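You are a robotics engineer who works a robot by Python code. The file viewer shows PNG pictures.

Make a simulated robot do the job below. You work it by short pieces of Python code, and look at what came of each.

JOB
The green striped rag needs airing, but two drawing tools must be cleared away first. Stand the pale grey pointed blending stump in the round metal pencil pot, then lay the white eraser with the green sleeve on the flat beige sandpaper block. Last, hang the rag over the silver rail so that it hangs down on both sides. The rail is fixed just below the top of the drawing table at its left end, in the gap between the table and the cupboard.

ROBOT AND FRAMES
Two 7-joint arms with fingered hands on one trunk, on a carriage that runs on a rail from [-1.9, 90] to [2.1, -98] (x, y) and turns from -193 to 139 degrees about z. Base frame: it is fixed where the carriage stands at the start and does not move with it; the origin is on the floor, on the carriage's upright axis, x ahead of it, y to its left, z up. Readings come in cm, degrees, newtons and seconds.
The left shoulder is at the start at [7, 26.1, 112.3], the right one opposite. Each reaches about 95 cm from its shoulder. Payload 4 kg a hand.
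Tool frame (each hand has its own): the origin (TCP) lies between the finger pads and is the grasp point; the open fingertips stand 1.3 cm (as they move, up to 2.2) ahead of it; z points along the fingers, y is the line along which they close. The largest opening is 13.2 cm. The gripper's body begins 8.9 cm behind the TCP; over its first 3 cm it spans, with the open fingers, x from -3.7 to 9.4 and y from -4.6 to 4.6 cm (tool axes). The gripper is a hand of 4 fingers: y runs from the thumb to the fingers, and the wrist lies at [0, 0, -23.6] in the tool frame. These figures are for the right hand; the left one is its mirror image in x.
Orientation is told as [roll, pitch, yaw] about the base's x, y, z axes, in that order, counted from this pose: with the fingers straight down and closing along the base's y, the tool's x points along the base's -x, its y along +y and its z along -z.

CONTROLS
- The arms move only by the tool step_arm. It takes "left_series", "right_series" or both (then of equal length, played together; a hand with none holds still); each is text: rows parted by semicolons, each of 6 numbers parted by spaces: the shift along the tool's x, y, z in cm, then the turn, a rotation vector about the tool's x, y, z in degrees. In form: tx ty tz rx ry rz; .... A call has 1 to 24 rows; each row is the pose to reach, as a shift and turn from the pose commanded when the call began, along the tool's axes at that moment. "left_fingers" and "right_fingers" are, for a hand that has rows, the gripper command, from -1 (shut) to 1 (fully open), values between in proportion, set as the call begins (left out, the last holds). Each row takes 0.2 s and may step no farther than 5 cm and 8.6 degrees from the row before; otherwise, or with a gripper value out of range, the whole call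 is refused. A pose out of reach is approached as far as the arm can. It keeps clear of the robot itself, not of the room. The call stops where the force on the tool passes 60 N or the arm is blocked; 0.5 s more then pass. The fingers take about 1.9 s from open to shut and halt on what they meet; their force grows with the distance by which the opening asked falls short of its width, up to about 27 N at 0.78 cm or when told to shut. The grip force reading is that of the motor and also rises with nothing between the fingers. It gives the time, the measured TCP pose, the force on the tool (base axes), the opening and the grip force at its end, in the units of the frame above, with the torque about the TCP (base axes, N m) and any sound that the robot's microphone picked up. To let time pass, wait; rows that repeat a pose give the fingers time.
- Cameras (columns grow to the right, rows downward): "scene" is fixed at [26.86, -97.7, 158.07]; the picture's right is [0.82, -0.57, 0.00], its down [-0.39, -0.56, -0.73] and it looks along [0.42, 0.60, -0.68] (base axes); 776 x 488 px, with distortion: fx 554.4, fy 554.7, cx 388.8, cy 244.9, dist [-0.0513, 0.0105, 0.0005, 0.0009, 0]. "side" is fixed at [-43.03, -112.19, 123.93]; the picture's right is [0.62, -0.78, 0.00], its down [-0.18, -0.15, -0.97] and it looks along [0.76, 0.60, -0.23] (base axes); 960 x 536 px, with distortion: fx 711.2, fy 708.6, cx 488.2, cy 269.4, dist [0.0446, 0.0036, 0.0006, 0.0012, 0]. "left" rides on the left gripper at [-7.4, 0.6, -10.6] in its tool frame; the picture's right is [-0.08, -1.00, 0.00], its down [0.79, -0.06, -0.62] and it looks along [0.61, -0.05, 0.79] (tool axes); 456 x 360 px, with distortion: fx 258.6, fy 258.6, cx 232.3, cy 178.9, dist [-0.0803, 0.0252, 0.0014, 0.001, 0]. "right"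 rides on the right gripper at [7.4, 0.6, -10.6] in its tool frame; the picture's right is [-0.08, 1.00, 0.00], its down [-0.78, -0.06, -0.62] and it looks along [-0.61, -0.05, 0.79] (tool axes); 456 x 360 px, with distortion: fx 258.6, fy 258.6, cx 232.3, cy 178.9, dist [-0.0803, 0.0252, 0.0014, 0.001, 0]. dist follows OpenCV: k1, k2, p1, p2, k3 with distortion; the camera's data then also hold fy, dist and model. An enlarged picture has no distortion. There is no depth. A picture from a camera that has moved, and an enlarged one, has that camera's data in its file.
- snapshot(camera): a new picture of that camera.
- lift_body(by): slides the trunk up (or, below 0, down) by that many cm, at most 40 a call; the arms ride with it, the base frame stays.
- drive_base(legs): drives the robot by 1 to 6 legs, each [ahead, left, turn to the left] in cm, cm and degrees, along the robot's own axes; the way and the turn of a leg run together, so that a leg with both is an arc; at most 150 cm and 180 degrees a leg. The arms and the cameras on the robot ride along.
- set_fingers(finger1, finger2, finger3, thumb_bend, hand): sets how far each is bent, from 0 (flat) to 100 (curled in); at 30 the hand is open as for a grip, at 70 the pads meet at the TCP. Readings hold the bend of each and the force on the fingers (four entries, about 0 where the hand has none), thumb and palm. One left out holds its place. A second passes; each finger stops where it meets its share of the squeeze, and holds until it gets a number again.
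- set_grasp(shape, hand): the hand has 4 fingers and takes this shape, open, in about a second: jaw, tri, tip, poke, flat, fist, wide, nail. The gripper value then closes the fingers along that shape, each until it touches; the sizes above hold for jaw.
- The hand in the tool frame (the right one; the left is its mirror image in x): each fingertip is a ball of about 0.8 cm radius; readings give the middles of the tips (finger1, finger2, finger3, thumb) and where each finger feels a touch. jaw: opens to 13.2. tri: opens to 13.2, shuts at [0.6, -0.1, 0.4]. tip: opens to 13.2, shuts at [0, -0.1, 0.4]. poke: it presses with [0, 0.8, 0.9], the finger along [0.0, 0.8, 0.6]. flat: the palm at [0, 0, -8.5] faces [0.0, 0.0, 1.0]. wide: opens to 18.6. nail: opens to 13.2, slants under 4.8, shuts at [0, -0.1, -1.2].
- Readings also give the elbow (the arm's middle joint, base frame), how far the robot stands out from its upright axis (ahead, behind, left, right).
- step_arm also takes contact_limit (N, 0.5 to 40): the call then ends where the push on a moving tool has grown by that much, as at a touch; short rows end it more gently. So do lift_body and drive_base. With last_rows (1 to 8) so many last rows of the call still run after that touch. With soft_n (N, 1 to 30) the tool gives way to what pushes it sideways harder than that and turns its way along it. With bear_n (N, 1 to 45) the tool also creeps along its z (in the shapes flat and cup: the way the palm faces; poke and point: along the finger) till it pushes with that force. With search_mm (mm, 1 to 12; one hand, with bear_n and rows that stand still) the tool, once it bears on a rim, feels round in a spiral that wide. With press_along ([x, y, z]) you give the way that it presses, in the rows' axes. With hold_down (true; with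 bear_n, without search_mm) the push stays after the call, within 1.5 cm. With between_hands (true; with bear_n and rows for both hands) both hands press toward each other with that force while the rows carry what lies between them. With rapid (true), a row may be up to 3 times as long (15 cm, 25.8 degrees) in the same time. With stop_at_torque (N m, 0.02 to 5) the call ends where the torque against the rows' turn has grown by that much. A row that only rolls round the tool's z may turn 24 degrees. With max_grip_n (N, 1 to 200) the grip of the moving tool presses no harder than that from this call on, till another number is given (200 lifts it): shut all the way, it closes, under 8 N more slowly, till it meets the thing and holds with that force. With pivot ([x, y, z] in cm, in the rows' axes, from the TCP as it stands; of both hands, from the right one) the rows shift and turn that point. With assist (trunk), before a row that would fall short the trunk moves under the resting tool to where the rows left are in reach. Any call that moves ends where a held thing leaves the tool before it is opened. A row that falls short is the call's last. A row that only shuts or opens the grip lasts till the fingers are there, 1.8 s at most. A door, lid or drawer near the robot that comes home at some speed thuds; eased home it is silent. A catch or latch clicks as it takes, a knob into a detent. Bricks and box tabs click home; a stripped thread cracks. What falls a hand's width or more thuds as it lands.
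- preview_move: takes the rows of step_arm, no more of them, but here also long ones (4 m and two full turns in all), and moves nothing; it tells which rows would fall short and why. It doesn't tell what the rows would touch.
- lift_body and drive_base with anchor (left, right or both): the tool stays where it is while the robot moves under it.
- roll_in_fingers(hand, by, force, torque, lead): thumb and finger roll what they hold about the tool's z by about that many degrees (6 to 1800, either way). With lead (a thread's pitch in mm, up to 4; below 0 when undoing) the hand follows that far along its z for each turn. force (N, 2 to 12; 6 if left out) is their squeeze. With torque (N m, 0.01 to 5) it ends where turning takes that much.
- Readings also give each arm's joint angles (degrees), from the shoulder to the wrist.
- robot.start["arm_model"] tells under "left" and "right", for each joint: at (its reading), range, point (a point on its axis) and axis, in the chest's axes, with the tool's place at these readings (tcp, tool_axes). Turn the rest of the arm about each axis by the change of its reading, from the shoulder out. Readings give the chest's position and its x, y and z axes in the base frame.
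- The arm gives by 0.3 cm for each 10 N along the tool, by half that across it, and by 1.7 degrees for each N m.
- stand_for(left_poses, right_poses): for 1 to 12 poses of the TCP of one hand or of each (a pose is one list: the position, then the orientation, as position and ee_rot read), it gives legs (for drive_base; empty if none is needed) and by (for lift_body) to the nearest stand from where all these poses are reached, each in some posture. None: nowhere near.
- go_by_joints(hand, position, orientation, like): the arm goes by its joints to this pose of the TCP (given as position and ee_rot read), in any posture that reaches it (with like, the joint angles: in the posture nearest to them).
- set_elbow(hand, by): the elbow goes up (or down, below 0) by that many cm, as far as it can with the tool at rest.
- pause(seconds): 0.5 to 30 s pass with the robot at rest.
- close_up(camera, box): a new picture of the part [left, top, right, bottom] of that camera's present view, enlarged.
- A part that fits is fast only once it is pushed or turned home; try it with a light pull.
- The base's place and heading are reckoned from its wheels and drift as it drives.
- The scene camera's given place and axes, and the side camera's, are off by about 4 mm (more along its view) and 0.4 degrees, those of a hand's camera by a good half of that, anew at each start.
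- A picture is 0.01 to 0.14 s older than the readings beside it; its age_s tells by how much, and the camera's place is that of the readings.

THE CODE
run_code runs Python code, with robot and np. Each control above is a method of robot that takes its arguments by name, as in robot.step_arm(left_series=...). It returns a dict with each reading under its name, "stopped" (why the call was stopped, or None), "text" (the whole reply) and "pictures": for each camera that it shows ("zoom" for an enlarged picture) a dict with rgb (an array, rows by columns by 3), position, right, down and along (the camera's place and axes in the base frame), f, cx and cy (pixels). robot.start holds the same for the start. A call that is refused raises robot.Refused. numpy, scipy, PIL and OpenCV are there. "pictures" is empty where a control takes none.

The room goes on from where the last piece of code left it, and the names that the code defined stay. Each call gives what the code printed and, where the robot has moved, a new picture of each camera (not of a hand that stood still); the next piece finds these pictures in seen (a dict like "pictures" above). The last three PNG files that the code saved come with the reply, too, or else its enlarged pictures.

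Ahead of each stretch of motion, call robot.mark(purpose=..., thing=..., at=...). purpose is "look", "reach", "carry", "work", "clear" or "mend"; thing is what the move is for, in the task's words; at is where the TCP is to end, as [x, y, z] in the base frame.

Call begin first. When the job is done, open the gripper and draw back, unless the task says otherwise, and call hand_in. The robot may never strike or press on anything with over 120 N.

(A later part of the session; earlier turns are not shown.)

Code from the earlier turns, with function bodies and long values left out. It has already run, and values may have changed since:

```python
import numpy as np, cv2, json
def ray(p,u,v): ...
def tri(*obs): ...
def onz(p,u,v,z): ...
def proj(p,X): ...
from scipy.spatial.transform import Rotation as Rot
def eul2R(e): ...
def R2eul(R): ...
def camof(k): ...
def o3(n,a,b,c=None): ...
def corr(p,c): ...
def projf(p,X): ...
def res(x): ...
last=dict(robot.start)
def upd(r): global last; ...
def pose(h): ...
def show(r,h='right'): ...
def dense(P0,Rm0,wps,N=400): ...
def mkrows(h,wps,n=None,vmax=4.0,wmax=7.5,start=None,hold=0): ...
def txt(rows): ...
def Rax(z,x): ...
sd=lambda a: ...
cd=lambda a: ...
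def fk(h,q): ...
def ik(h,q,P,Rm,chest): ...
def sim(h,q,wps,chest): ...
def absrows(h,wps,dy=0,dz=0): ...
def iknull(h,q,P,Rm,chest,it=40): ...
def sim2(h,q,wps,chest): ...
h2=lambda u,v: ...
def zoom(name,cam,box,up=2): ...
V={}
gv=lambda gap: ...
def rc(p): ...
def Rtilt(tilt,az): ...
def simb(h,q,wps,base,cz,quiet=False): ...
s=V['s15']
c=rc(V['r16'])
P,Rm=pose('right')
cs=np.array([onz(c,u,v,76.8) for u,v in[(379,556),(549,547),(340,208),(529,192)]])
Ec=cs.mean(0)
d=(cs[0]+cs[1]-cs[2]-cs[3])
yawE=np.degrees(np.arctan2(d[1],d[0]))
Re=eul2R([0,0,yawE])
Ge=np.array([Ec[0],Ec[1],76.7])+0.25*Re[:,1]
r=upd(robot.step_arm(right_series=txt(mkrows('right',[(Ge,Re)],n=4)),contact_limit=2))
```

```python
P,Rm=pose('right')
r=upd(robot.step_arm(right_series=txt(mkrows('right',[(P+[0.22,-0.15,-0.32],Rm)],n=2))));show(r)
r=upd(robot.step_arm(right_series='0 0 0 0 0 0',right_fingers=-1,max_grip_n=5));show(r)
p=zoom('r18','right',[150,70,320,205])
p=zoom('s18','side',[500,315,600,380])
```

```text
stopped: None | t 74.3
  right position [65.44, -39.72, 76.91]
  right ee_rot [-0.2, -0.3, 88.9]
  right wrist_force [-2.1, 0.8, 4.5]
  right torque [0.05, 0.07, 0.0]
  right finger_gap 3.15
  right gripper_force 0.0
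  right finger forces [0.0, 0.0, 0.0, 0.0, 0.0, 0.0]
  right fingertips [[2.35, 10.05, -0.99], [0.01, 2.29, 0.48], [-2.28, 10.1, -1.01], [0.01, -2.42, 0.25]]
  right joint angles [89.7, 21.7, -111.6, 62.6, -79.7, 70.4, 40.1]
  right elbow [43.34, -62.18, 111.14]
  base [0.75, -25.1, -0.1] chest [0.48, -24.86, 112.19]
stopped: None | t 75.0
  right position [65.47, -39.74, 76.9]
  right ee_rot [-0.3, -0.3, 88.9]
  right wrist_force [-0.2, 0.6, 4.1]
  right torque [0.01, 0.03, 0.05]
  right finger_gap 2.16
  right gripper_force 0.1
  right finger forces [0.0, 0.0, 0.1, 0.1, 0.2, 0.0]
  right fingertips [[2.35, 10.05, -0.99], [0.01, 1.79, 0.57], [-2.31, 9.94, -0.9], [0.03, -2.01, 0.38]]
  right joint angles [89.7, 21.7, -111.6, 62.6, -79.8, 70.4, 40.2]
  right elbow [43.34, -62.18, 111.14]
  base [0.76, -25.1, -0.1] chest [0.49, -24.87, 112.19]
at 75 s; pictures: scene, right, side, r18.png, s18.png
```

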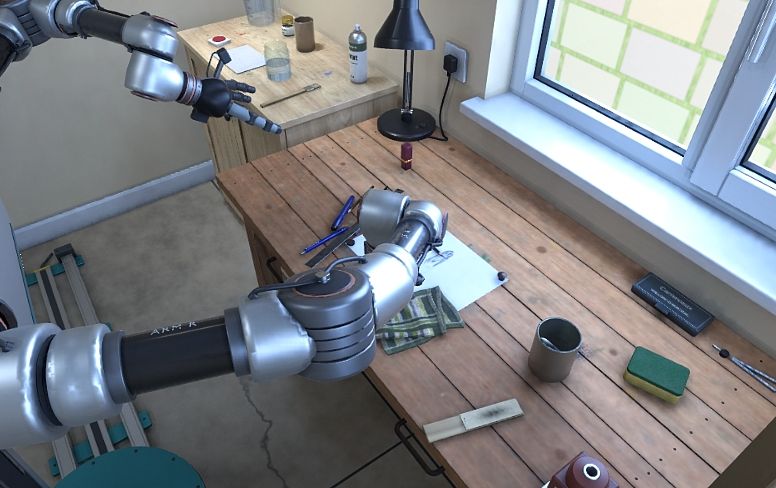

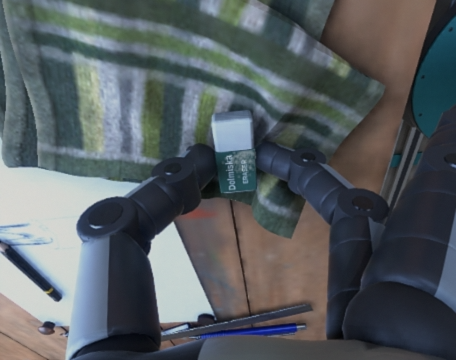

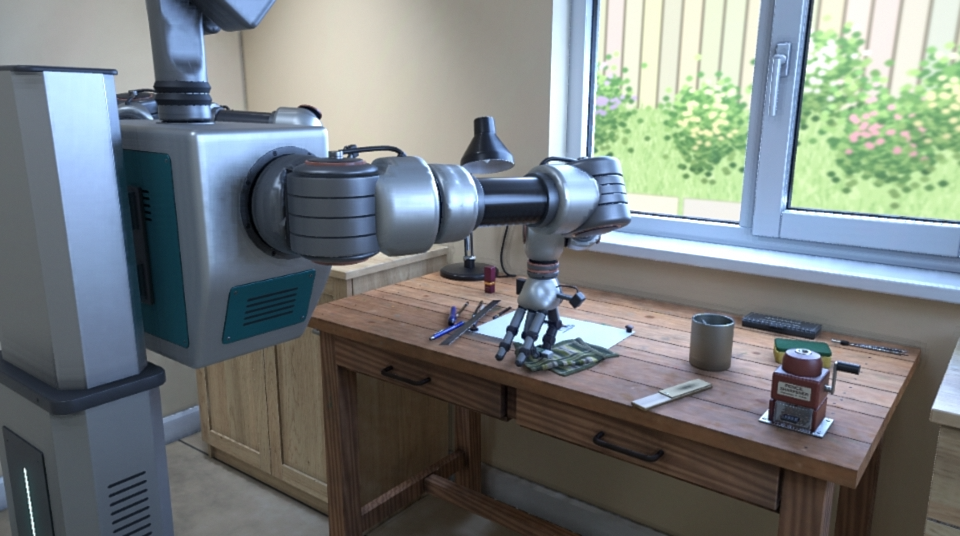

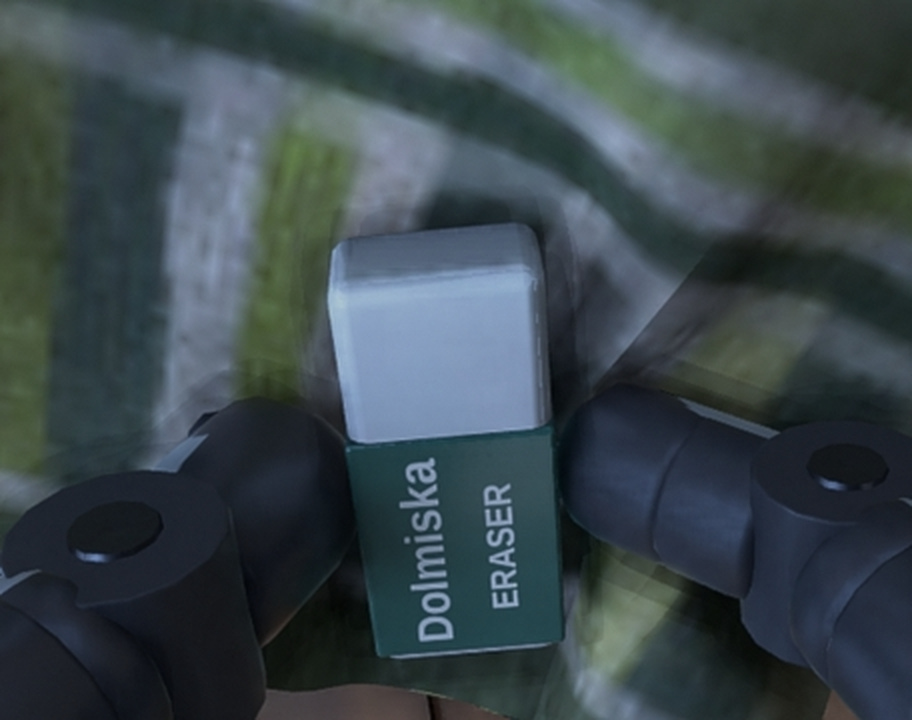

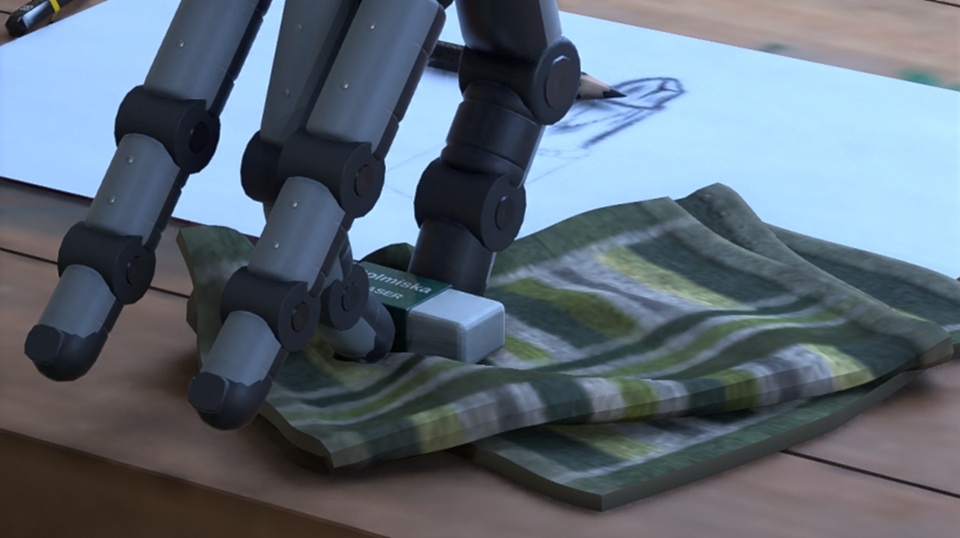

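```python
r=upd(robot.pause(seconds=0.5));show(r)
p=zoom('r19','right',[150,70,320,205])
```

```text
stopped: None | t 75.9
  right position [65.46, -39.63, 76.89]
  right ee_rot [-0.3, -0.3, 88.9]
  right wrist_force [0.6, -0.3, 5.0]
  right torque [-0.01, 0.02, 0.05]
  right finger_gap 1.66
  right gripper_force 4.6
  right finger forces [0.1, 3.5, 0.0, 0.0, 4.0, 0.1]
  right fingertips [[2.31, 9.5, -0.58], [-0.03, 1.62, 0.47], [-2.34, 9.56, -0.57], [0.0, -1.67, 0.29]]
  right joint angles [89.7, 21.8, -111.6, 62.7, -79.8, 70.3, 40.2]
  right elbow [43.34, -62.18, 111.14]
  base [0.76, -25.1, -0.1] chest [0.49, -24.87, 112.19]
at 76 s; pictures: scene, side, r19.png
```

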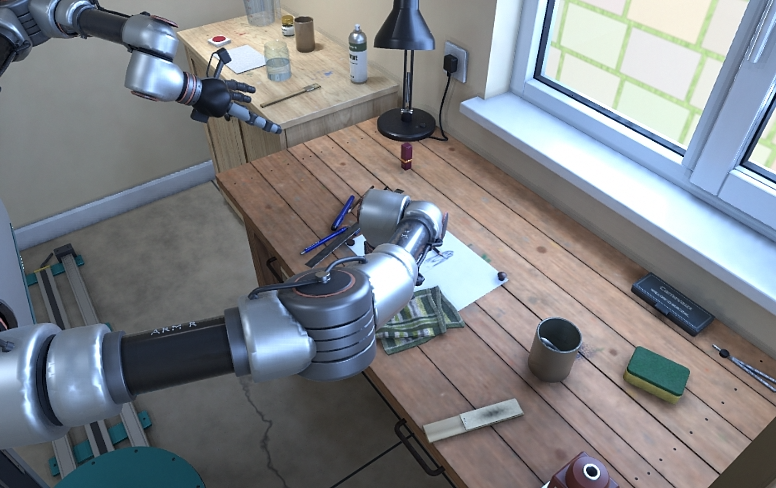

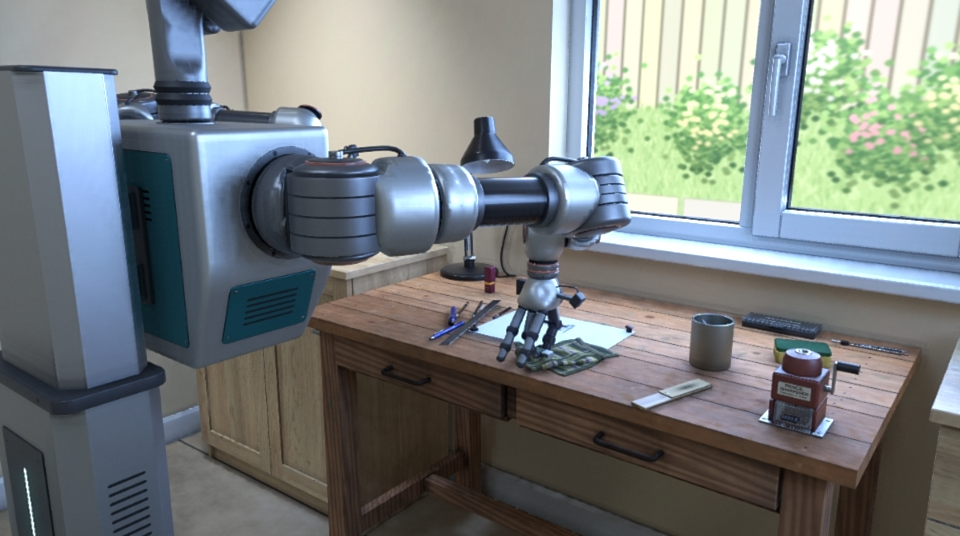

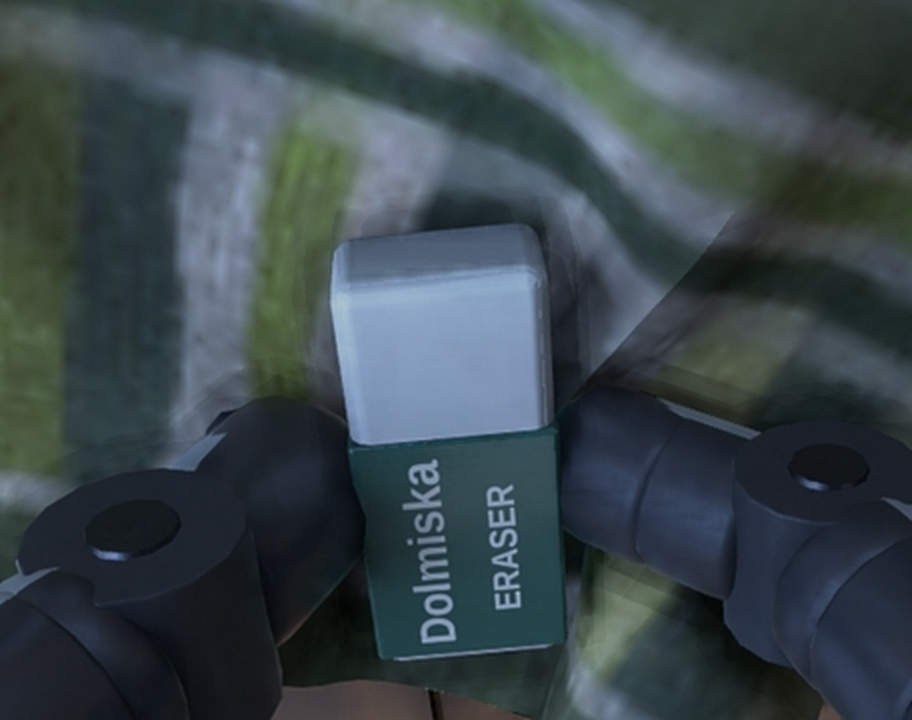

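```python
robot.mark(purpose='carry',thing='white eraser to the sandpaper block',at=[67.7,-67.7,77.2])
P,Rm=pose('right')
r=upd(robot.step_arm(right_series=txt(mkrows('right',[(P+[0,0,2],Rm),(P+[0,-1,4.5],Rm)],n=5))));show(r)
p=zoom('r20','right',[150,70,320,205])
p=zoom('s20','side',[495,300,625,385])
```

```text
stopped: None | t 77.4
  right position [65.49, -40.46, 81.27]
  right ee_rot [-0.3, -0.3, 88.9]
  right wrist_force [0.2, 0.0, -1.3]
  right torque [0.02, -0.03, -0.03]
  right finger_gap 1.63
  right gripper_force 5.4
  right finger forces [0.1, 4.3, 0.0, 0.1, 4.2, 0.0]
  right fingertips [[2.27, 8.86, -0.12], [-0.03, 1.62, 0.47], [-2.32, 8.32, 0.14], [0.0, -1.67, 0.29]]
  right joint angles [93.5, 23.9, -110.5, 65.3, -78.8, 73.8, 40.3]
  right elbow [42.58, -63.45, 113.29]
  base [0.76, -25.1, -0.1] chest [0.57, -24.98, 112.09]
at 77 s; pictures: scene, right, side, r20.png, s20.png
```

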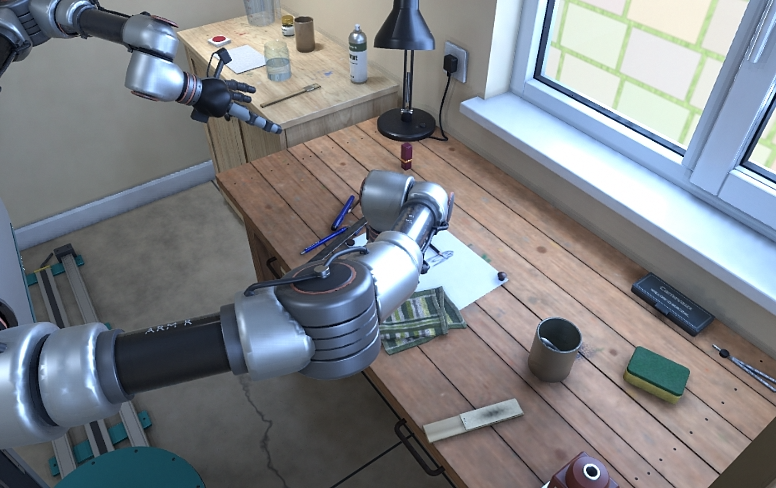

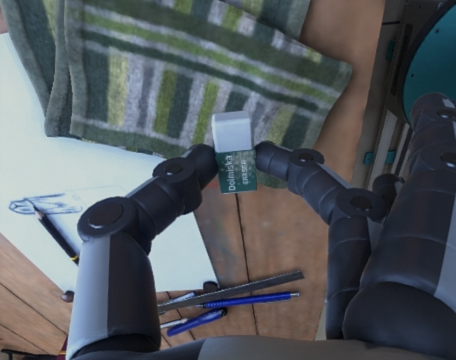

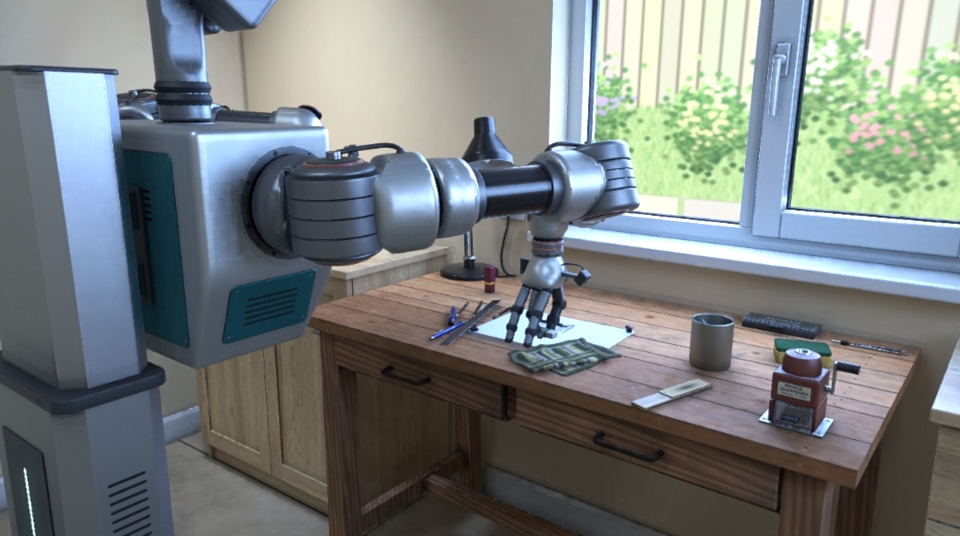

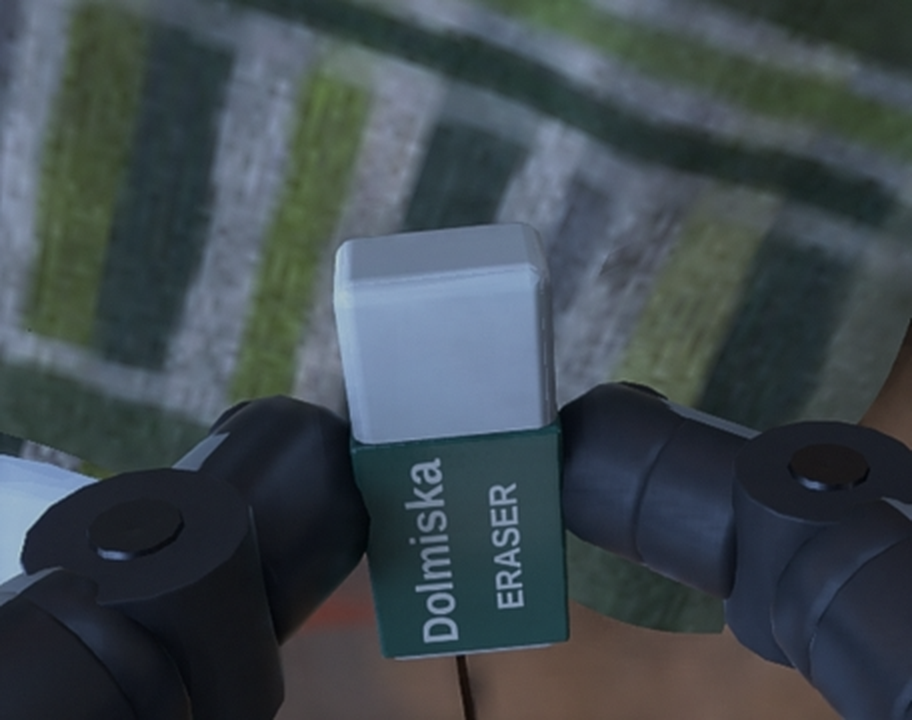

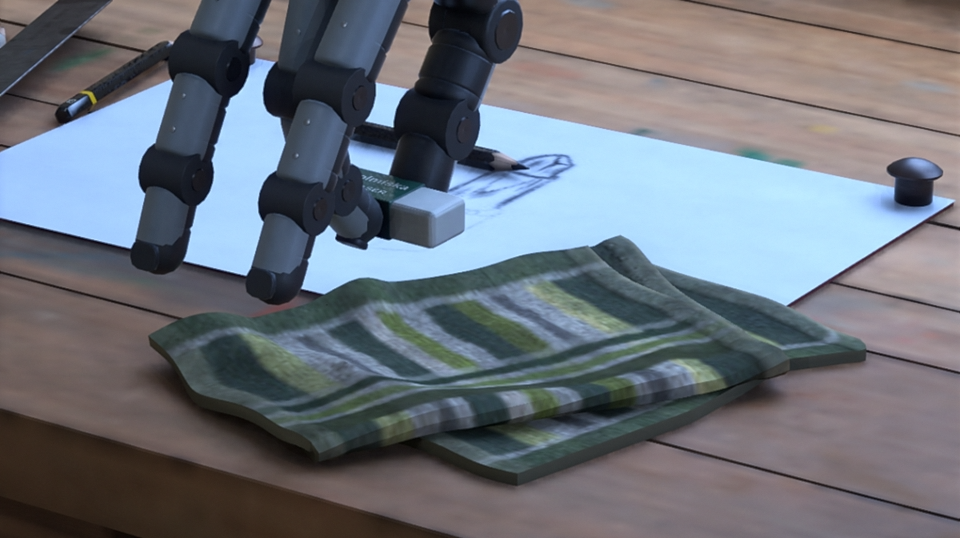

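```python
Rs_=eul2R([0,0,-17.3])
rows=mkrows('right',[([66.8,-55,82.3],eul2R([0,0,35])),([68.0,-67.5,79.3],Rs_)],wmax=7)
pv=robot.preview_move(right_series=txt(rows))['text'];print(len(rows),pv)
if 'every row' in pv:
    r=upd(robot.step_arm(right_series=txt(rows)));show(r);print(r['text'][-40:])
    p=zoom('r21','right',[120,40,350,240])
    p=zoom('s21','side',[620,335,740,415])
```

```text
18 every row is in reach
right fingertips at the last pose, as now bent (base frame): [[68.4, -58.7, 79.3], [68.4, -66.3, 78.8], [72.6, -60.5, 79.1], [67.5, -69.4, 79.0]]
stopped: None | t 81.6
  right position [67.9, -67.84, 79.11]
  right ee_rot [-0.2, -0.4, -17.0]
  right wrist_force [0.6, 0.0, 0.2]
  right torque [0.03, 0.0, 0.02]
  right finger_gap 1.63
  right gripper_force 5.2
  right finger forces [0.1, 4.3, 0.0, 0.0, 4.2, 0.0]
  right fingertips [[2.3, 8.24, 0.08], [-0.03, 1.62, 0.47], [-2.31, 8.2, 0.21], [0.0, -1.67, 0.29]]
  right joint angles [92.6, 43.1, -116.1, 52.3, -73.4, 72.0, 113.1]
  right elbow [36.55, -74.45, 111.91]
  base [0.76, -25.1, -0.1] chest [0.51, -24.99, 111.98]
0], [0.0018, 1.0, 0.0], [0.0, 0.0, 1.0]]
at 82 s; pictures: scene, right, side, r21.png, s21.png
```

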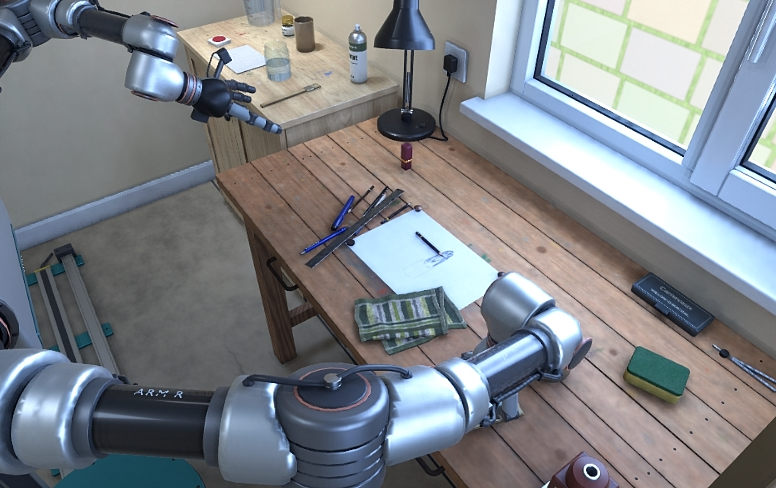

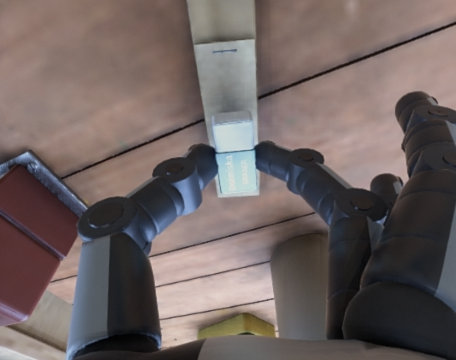

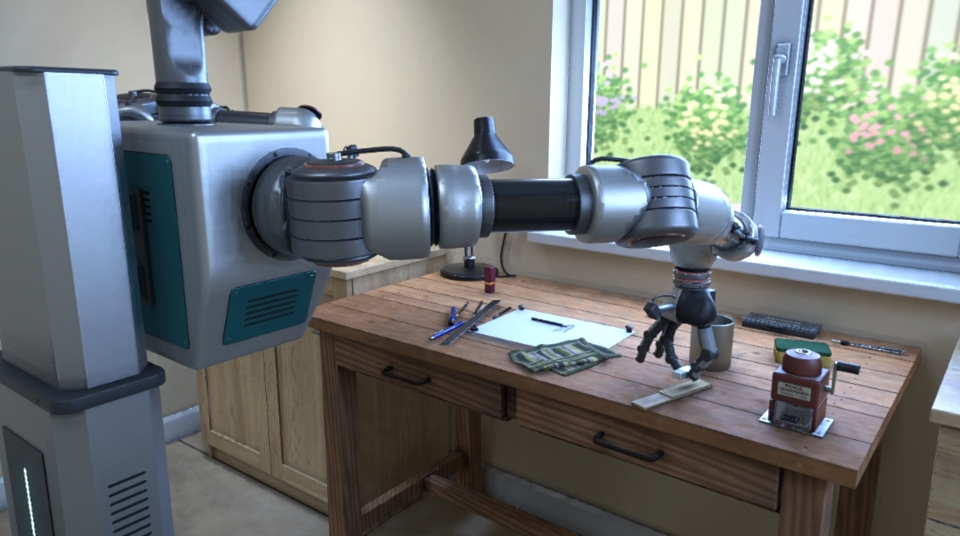

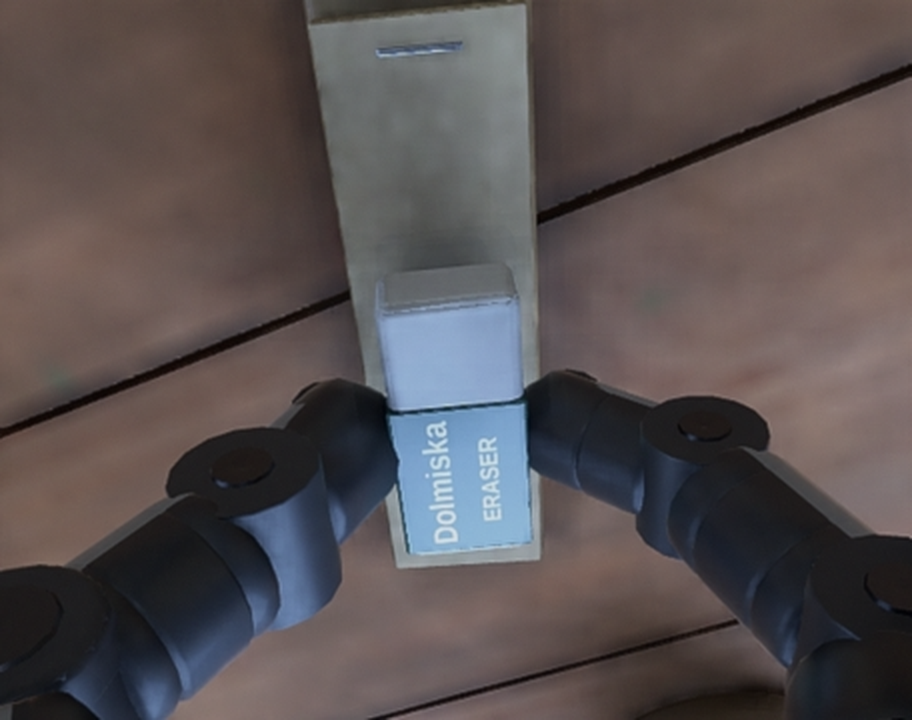

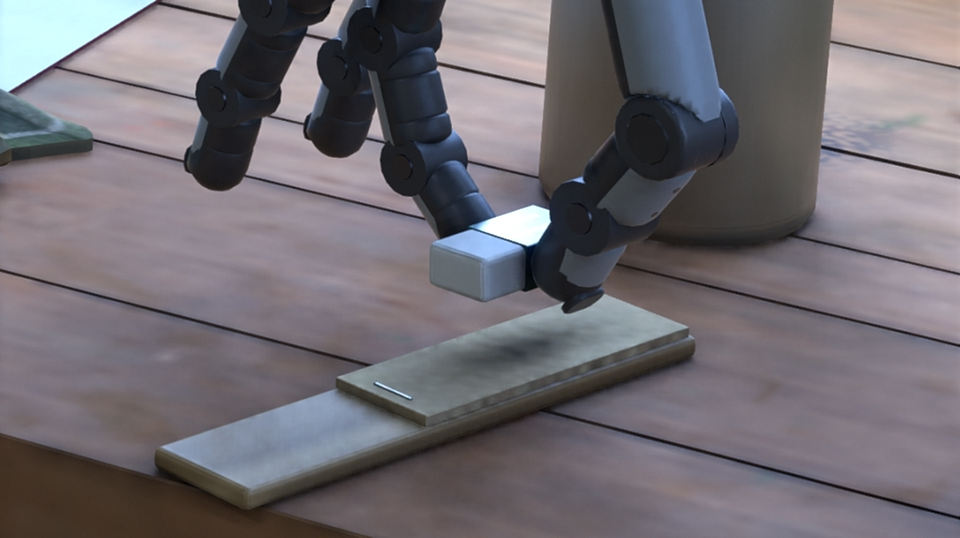

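```python
c=rc(V['r21']);s=V['s21'];P,Rm=pose('right')
print(tri((c,311,24),(s,426,416)),tri((c,526,4),(s,336,377)),tri((c,398,567),(s,689,327)))
cs=np.array([onz(c,u,v,75.8) for u,v in[(311,24),(526,4),(398,567),(539,560)]]);print(cs,((cs-P)@Rm).round(2))
Sc_=cs.mean(0);d=cs[2]+cs[3]-cs[0]-cs[1];yawP=np.degrees(np.arctan2(d[1],d[0]));print(Sc_,yawP)
Rs_=eul2R([0,0,yawP]);T=np.array([Sc_[0],Sc_[1],76.7])+0.3*Rs_[:,0]
r=upd(robot.step_arm(right_series=txt(mkrows('right',[([T[0],T[1],77.8],Rs_),(T,Rs_)],n=7)),contact_limit=2));show(r)
p=zoom('r22','right',[150,70,320,205])
p=zoom('s22','side',[640,355,720,410])
```

```text
(array([ 62.55, -67.8 ,  76.01]), [0.2, 0.2]) (array([ 63.42, -64.97,  75.97]), [0.19, 0.19]) (array([ 72.12, -70.69,  76.1 ]), [0.18, 0.18])
[[ 62.67 -68.02  75.8 ]
 [ 63.53 -65.14  75.8 ]
 [ 72.56 -70.97  75.8 ]
 [ 73.45 -68.14  75.8 ]] [[ 4.97 -1.69  3.28]
 [ 4.99  1.32  3.27]
 [-5.35 -1.62  3.35]
 [-5.37  1.35  3.34]]
[ 68.0525 -68.0675  75.8   ] -16.717816609198326
stopped: stopped in row 7 (right hand): the force on the tool changed by as much as was asked; the commanded pose now lies on the row's line, as far along as the tool got | t 83.5
  right position [67.87, -67.95, 77.29]
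  right ee_rot [-0.1, 0.1, -17.0]
  right wrist_force [1.0, -0.9, -0.5]
  right torque [0.03, 0.01, 0.0]
  right finger_gap 1.58
  right gripper_force 4.9
  right finger forces [0.0, 4.5, 0.1, 0.1, 4.2, 0.1]
  right fingertips [[2.3, 8.24, 0.08], [-0.03, 1.62, 0.47], [-2.31, 8.2, 0.21], [0.0, -1.67, 0.29]]
  right joint angles [90.5, 42.6, -115.7, 50.8, -73.0, 70.9, 112.1]
  right elbow [36.71, -74.11, 110.67]
  base [0.76, -25.1, -0.1] chest [0.5, -24.99, 111.98]
at 83 s; pictures: scene, right, side, r22.png, s22.png
```

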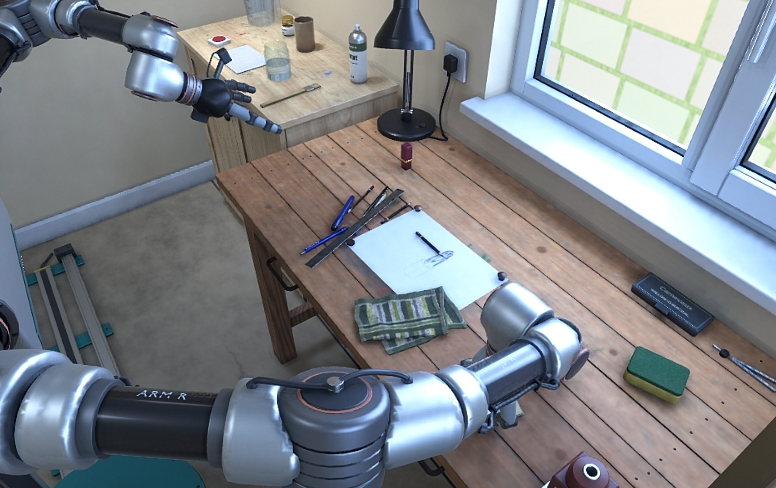

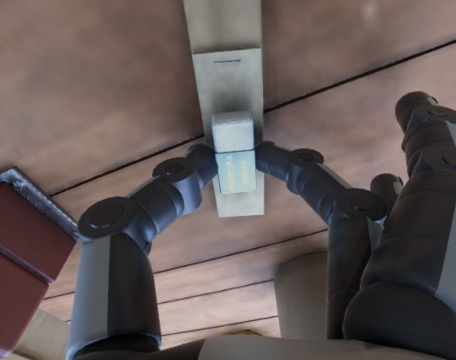

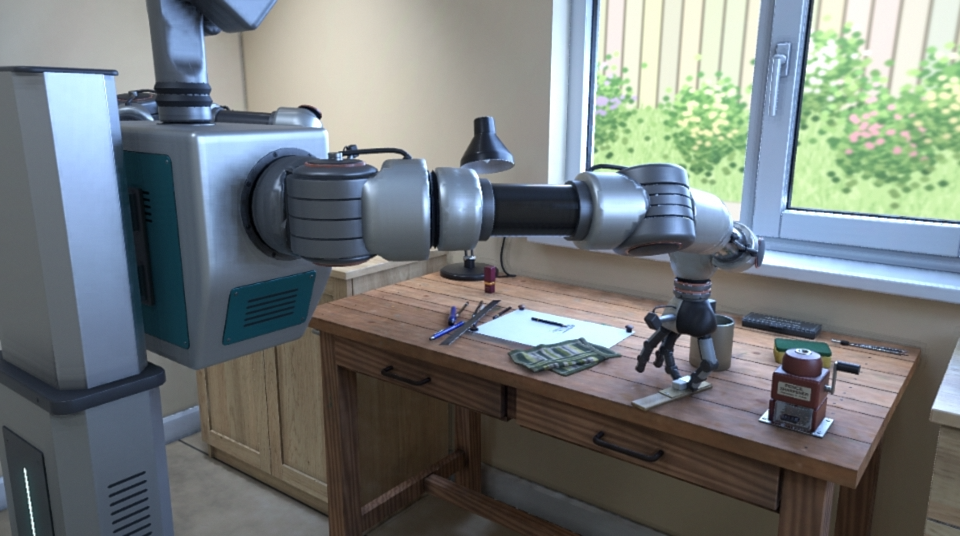

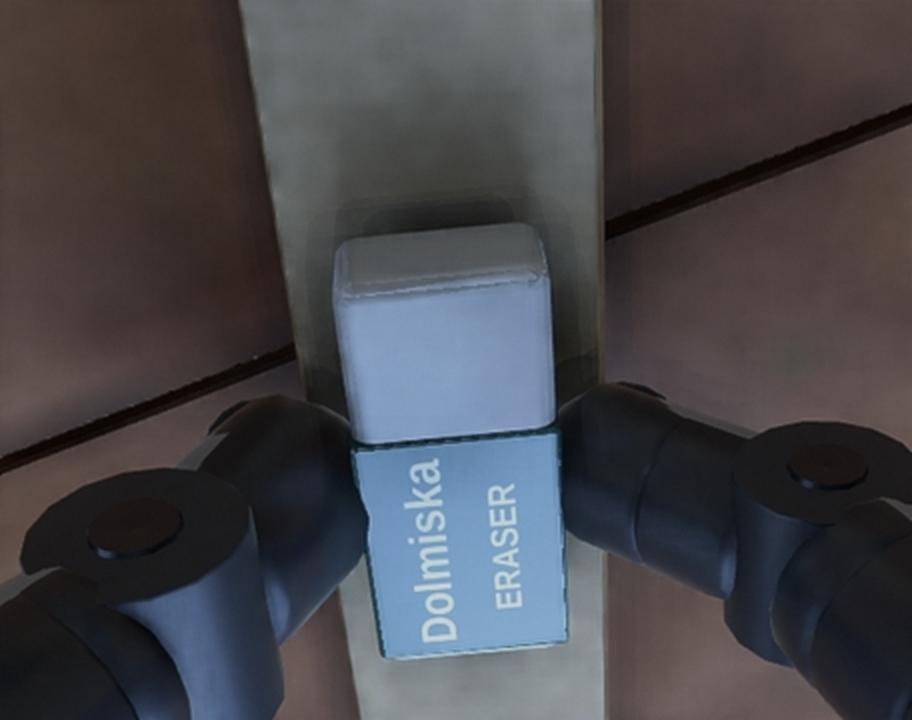

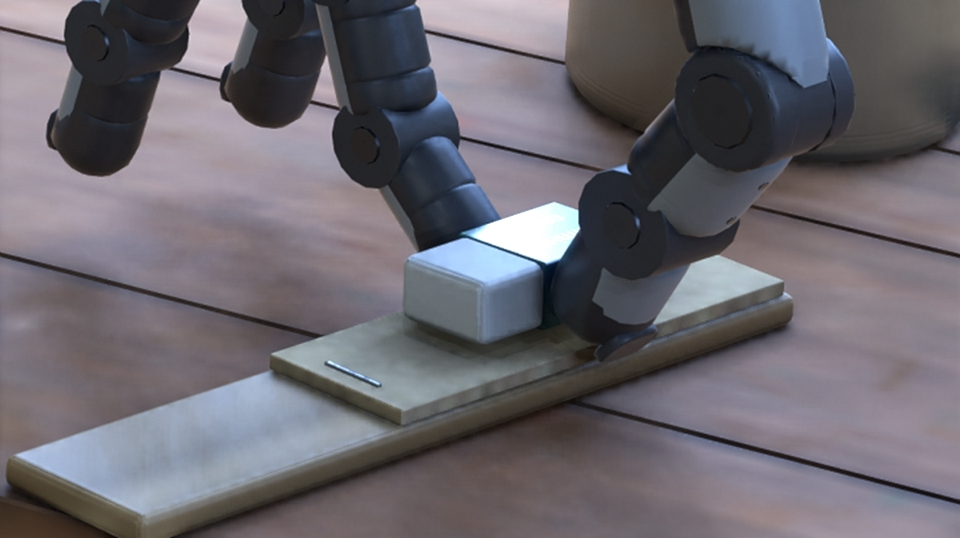

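```python
robot.mark(purpose='clear',thing='white eraser on the sandpaper block',at=[67.9,-66,84])
r=upd(robot.step_arm(right_series='0 0 0 0 0 0',right_fingers=gv(3.6)));show(r);print(r['text'][-40:])
p=zoom('s23','side',[640,355,720,410])
p=zoom('c24','scene',[345,275,475,362])
p=zoom('s24','side',[500,325,630,385])
```

```text
stopped: None | t 85.2
  right position [67.87, -67.95, 77.27]
  right ee_rot [-0.1, 0.1, -17.0]
  right wrist_force [-0.2, -0.8, -0.7]
  right torque [0.01, 0.02, 0.0]
  right finger_gap 3.55
  right gripper_force 0.0
  right finger forces [0.0, 0.0, 0.0, 0.0, 0.1, 0.0]
  right fingertips [[2.32, 10.2, -1.14], [0.04, 2.57, 0.45], [-2.29, 10.1, -1.12], [-0.01, -2.77, 0.5]]
  right joint angles [90.5, 42.6, -115.8, 50.8, -73.0, 70.9, 112.1]
  right elbow [36.71, -74.11, 110.67]
  base [0.76, -25.1, -0.1] chest [0.52, -25.0, 111.98]
0], [0.0018, 1.0, 0.0], [0.0, 0.0, 1.0]]
at 85 s; pictures: scene, right, side, s23.png, c24.png, s24.png
```

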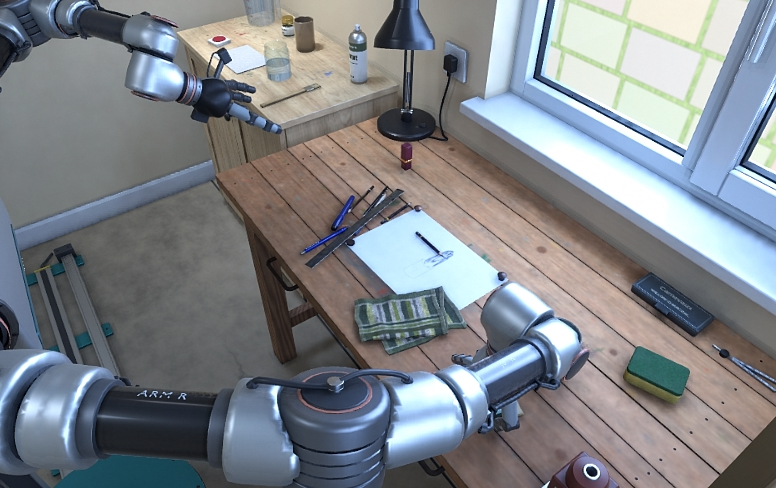

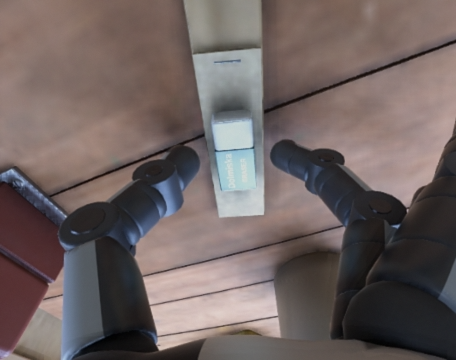

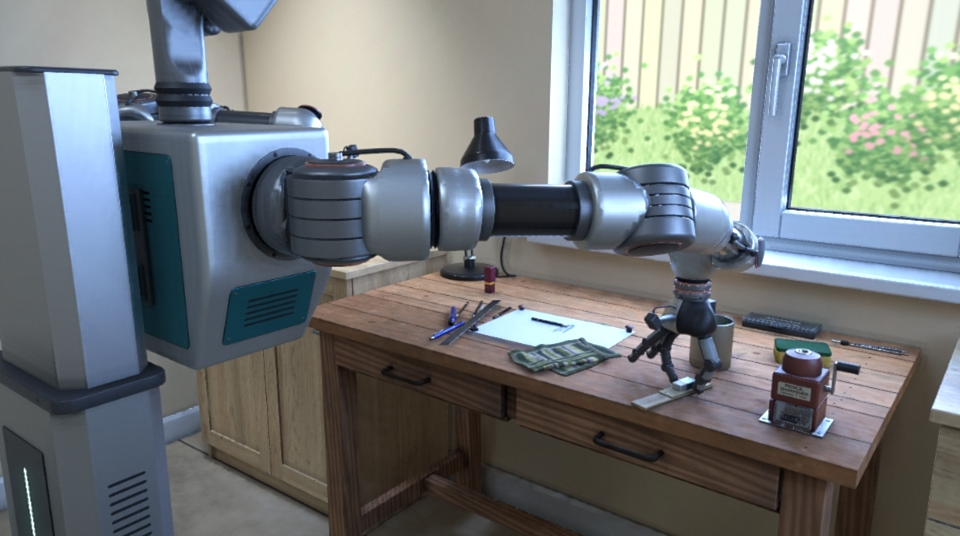

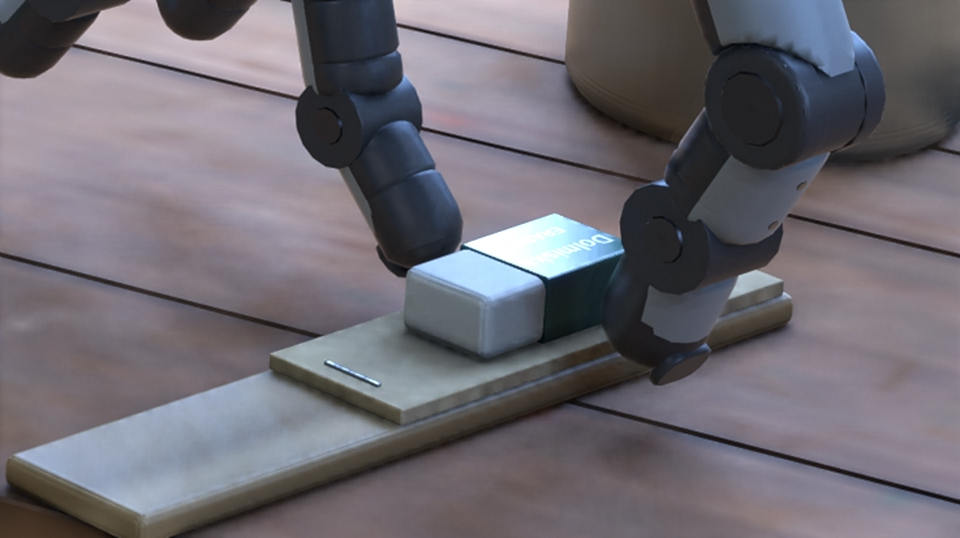

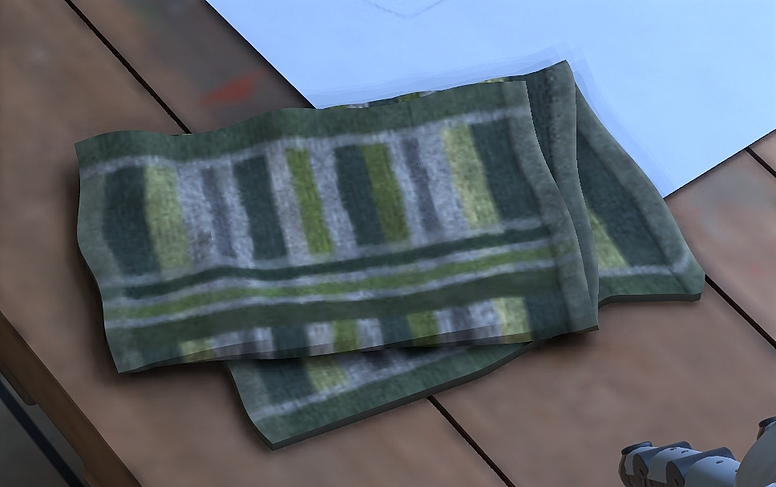

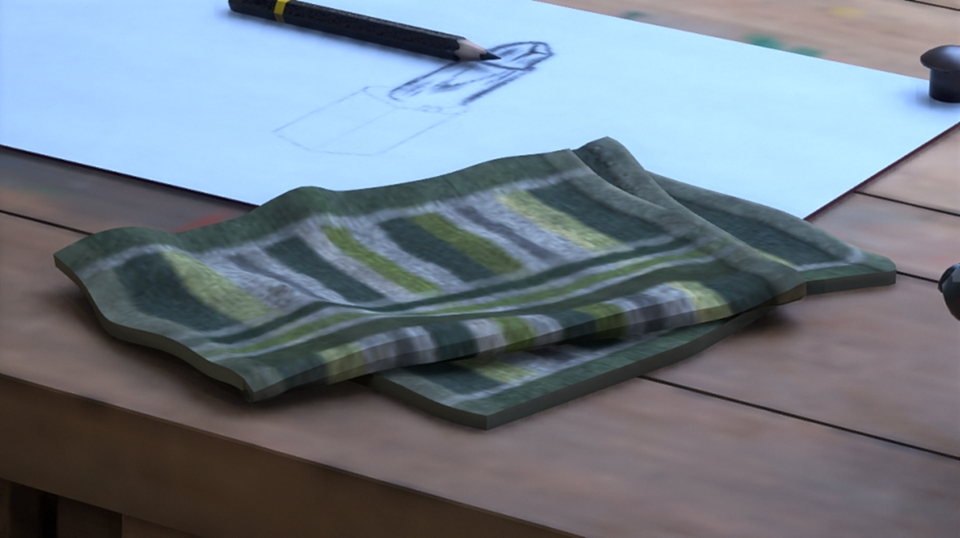

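```python
a,b=V['c24'],V['s24']
for n,u1,u2 in[('TL',(75,143),(54,255)),('BL',(118,372),(247,390)),('F1far',(598,328),(805,287)),('TR',(526,82),(568,150)),('F2far',(568,60),(608,138)),('bot1',(272,444),(487,415)),('bot2',(701,294),(895,268))]:
    print(n,tri((a,*u1),(b,*u2)))
P,Rm=pose('right')
yawR=-26.5
Rr_=eul2R([0,0,yawR])@Rot.from_euler('x',-3.5,degrees=True).as_matrix();print(Rr_.round(3))
rows=mkrows('right',[(P+[0,0,4],Rm),([67.6,-56,85],eul2R([0,0,-22])),([67.3,-42.8,84],Rr_)])
pv=robot.preview_move(right_series=txt(rows+absrows('right',[([67.3,-42.8,77],Rr_),([67,-44,103],eul2R([0,0,0]))])))['text'];print(len(rows),pv)
```

```text
TL (array([ 61.79, -34.07,  76.11]), [0.01, 0.01])
BL (array([ 57.89, -43.04,  75.73]), [0.07, 0.07])
F1far (array([ 71.95, -50.72,  76.13]), [0.02, 0.02])
TR (array([ 76.5 , -40.82,  76.47]), [0.04, 0.04])
F2far (array([ 78.52, -40.79,  76.32]), [0.05, 0.05])
bot1 (array([ 60.57, -48.24,  75.58]), [0.01, 0.01])
bot2 (array([ 76.05, -51.17,  75.55]), [0.05, 0.05])
[[-0.895  0.445  0.027]
 [ 0.446  0.893  0.055]
 [ 0.     0.061 -0.998]]
10 every row is in reach
right fingertips at the last pose, as now bent (base frame): [[64.7, -33.9, 104.4], [67.0, -41.4, 102.7], [69.3, -33.9, 104.3], [67.0, -46.8, 102.8]]
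at 85 s; pictures: scene, side
```

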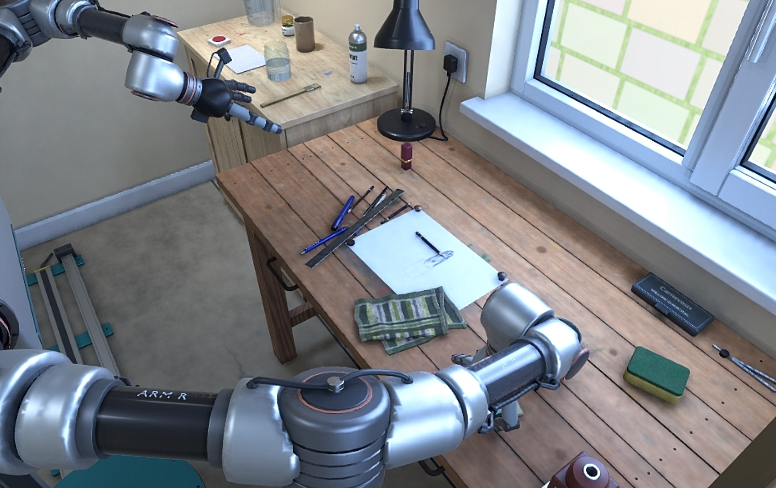

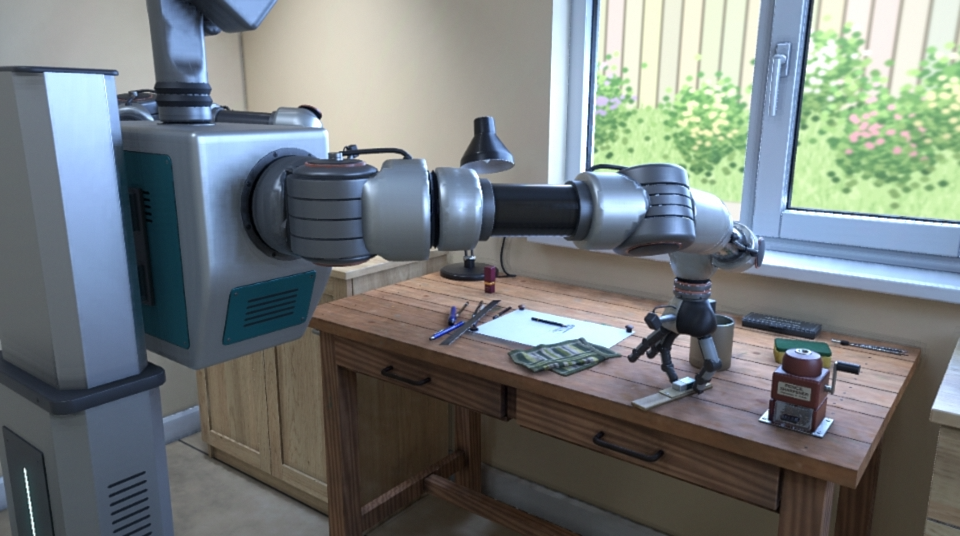

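```python
yawR=-31
Rr_=eul2R([0,0,yawR])@Rot.from_euler('x',-3.5,degrees=True).as_matrix()
rows=mkrows('right',[(P+[0,0,4],Rm),([67.7,-56,84.5],eul2R([0,0,-25])),([67.5,-42.8,83],Rr_)],vmax=3.5)
robot.mark(purpose='reach',thing='green striped rag',at=[67.5,-42.8,77])
r=upd(robot.step_arm(right_series=txt(rows),max_grip_n=200));show(r)
r=upd(robot.set_grasp(shape='jaw',hand='right'));show(r)
r=upd(robot.set_fingers(finger1=68,finger2=68,finger3=68,thumb_bend=40,hand='right'));show(r);print(r['right_bend'])
p=zoom('r25','right',[40,0,400,280])
p=zoom('s25','side',[500,290,640,385])
```

```text
stopped: None | t 87.9
  right position [67.52, -42.71, 83.03]
  right ee_rot [3.5, 0.4, -30.9]
  right wrist_force [-0.8, -0.3, 0.3]
  right torque [0.02, 0.01, -0.03]
  right finger_gap 3.56
  right gripper_force 0.0
  right finger forces [0.0, 0.0, 0.0, 0.0, 0.0, 0.1]
  right fingertips [[2.32, 10.2, -1.14], [0.04, 2.57, 0.45], [-2.39, 10.32, -1.24], [-0.01, -2.77, 0.5]]
  right joint angles [96.2, 25.7, -113.6, 62.9, -73.1, 71.3, 154.2]
  right elbow [42.12, -64.72, 114.63]
  base [0.76, -25.1, -0.1] chest [0.51, -24.99, 112.01]
stopped: None | t 88.8
  right position [67.52, -42.73, 83.04]
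  right ee_rot [3.5, 0.3, -30.8]
  right wrist_force [0.0, 0.4, 0.6]
  right torque [0.01, 0.0, -0.04]
  right finger_gap 13.2
  right gripper_force 0.2
  right finger forces [0.0, 0.0, 0.0, 0.0, 0.0, 0.1]
  right fingertips [[2.32, 7.47, 0.47], [-0.02, 7.15, 0.6], [-2.27, 7.47, 0.5], [-0.09, -7.17, 0.47]]
  right joint angles [96.2, 25.8, -113.6, 63.0, -73.1, 71.2, 154.1]
  right elbow [42.12, -64.72, 114.63]
  base [0.76, -25.1, -0.1] chest [0.52, -24.99, 112.01]
stopped: None | t 90.1
  right position [67.52, -42.73, 83.04]
  right ee_rot [3.5, 0.3, -30.8]
  right wrist_force [-0.3, -0.5, -0.2]
  right torque [0.01, 0.0, 0.0]
  right finger_gap 7.26
  right gripper_force 0.0
  right finger forces [0.1, 0.0, 0.0, 0.0, 0.0, 0.1]
  right fingertips [[2.28, 2.32, 0.98], [-0.08, 2.1, 0.87], [-2.29, 2.2, 0.94], [0.01, -6.19, 0.34]]
  right joint angles [96.2, 25.8, -113.6, 63.0, -73.1, 71.2, 154.1]
  right elbow [42.12, -64.72, 114.63]
  base [0.76, -25.1, -0.1] chest [0.52, -25.0, 112.01]
[60.0, 61.0, 60.0, 41.0]
at 90 s; pictures: scene, right, side, r25.png, s25.png
```

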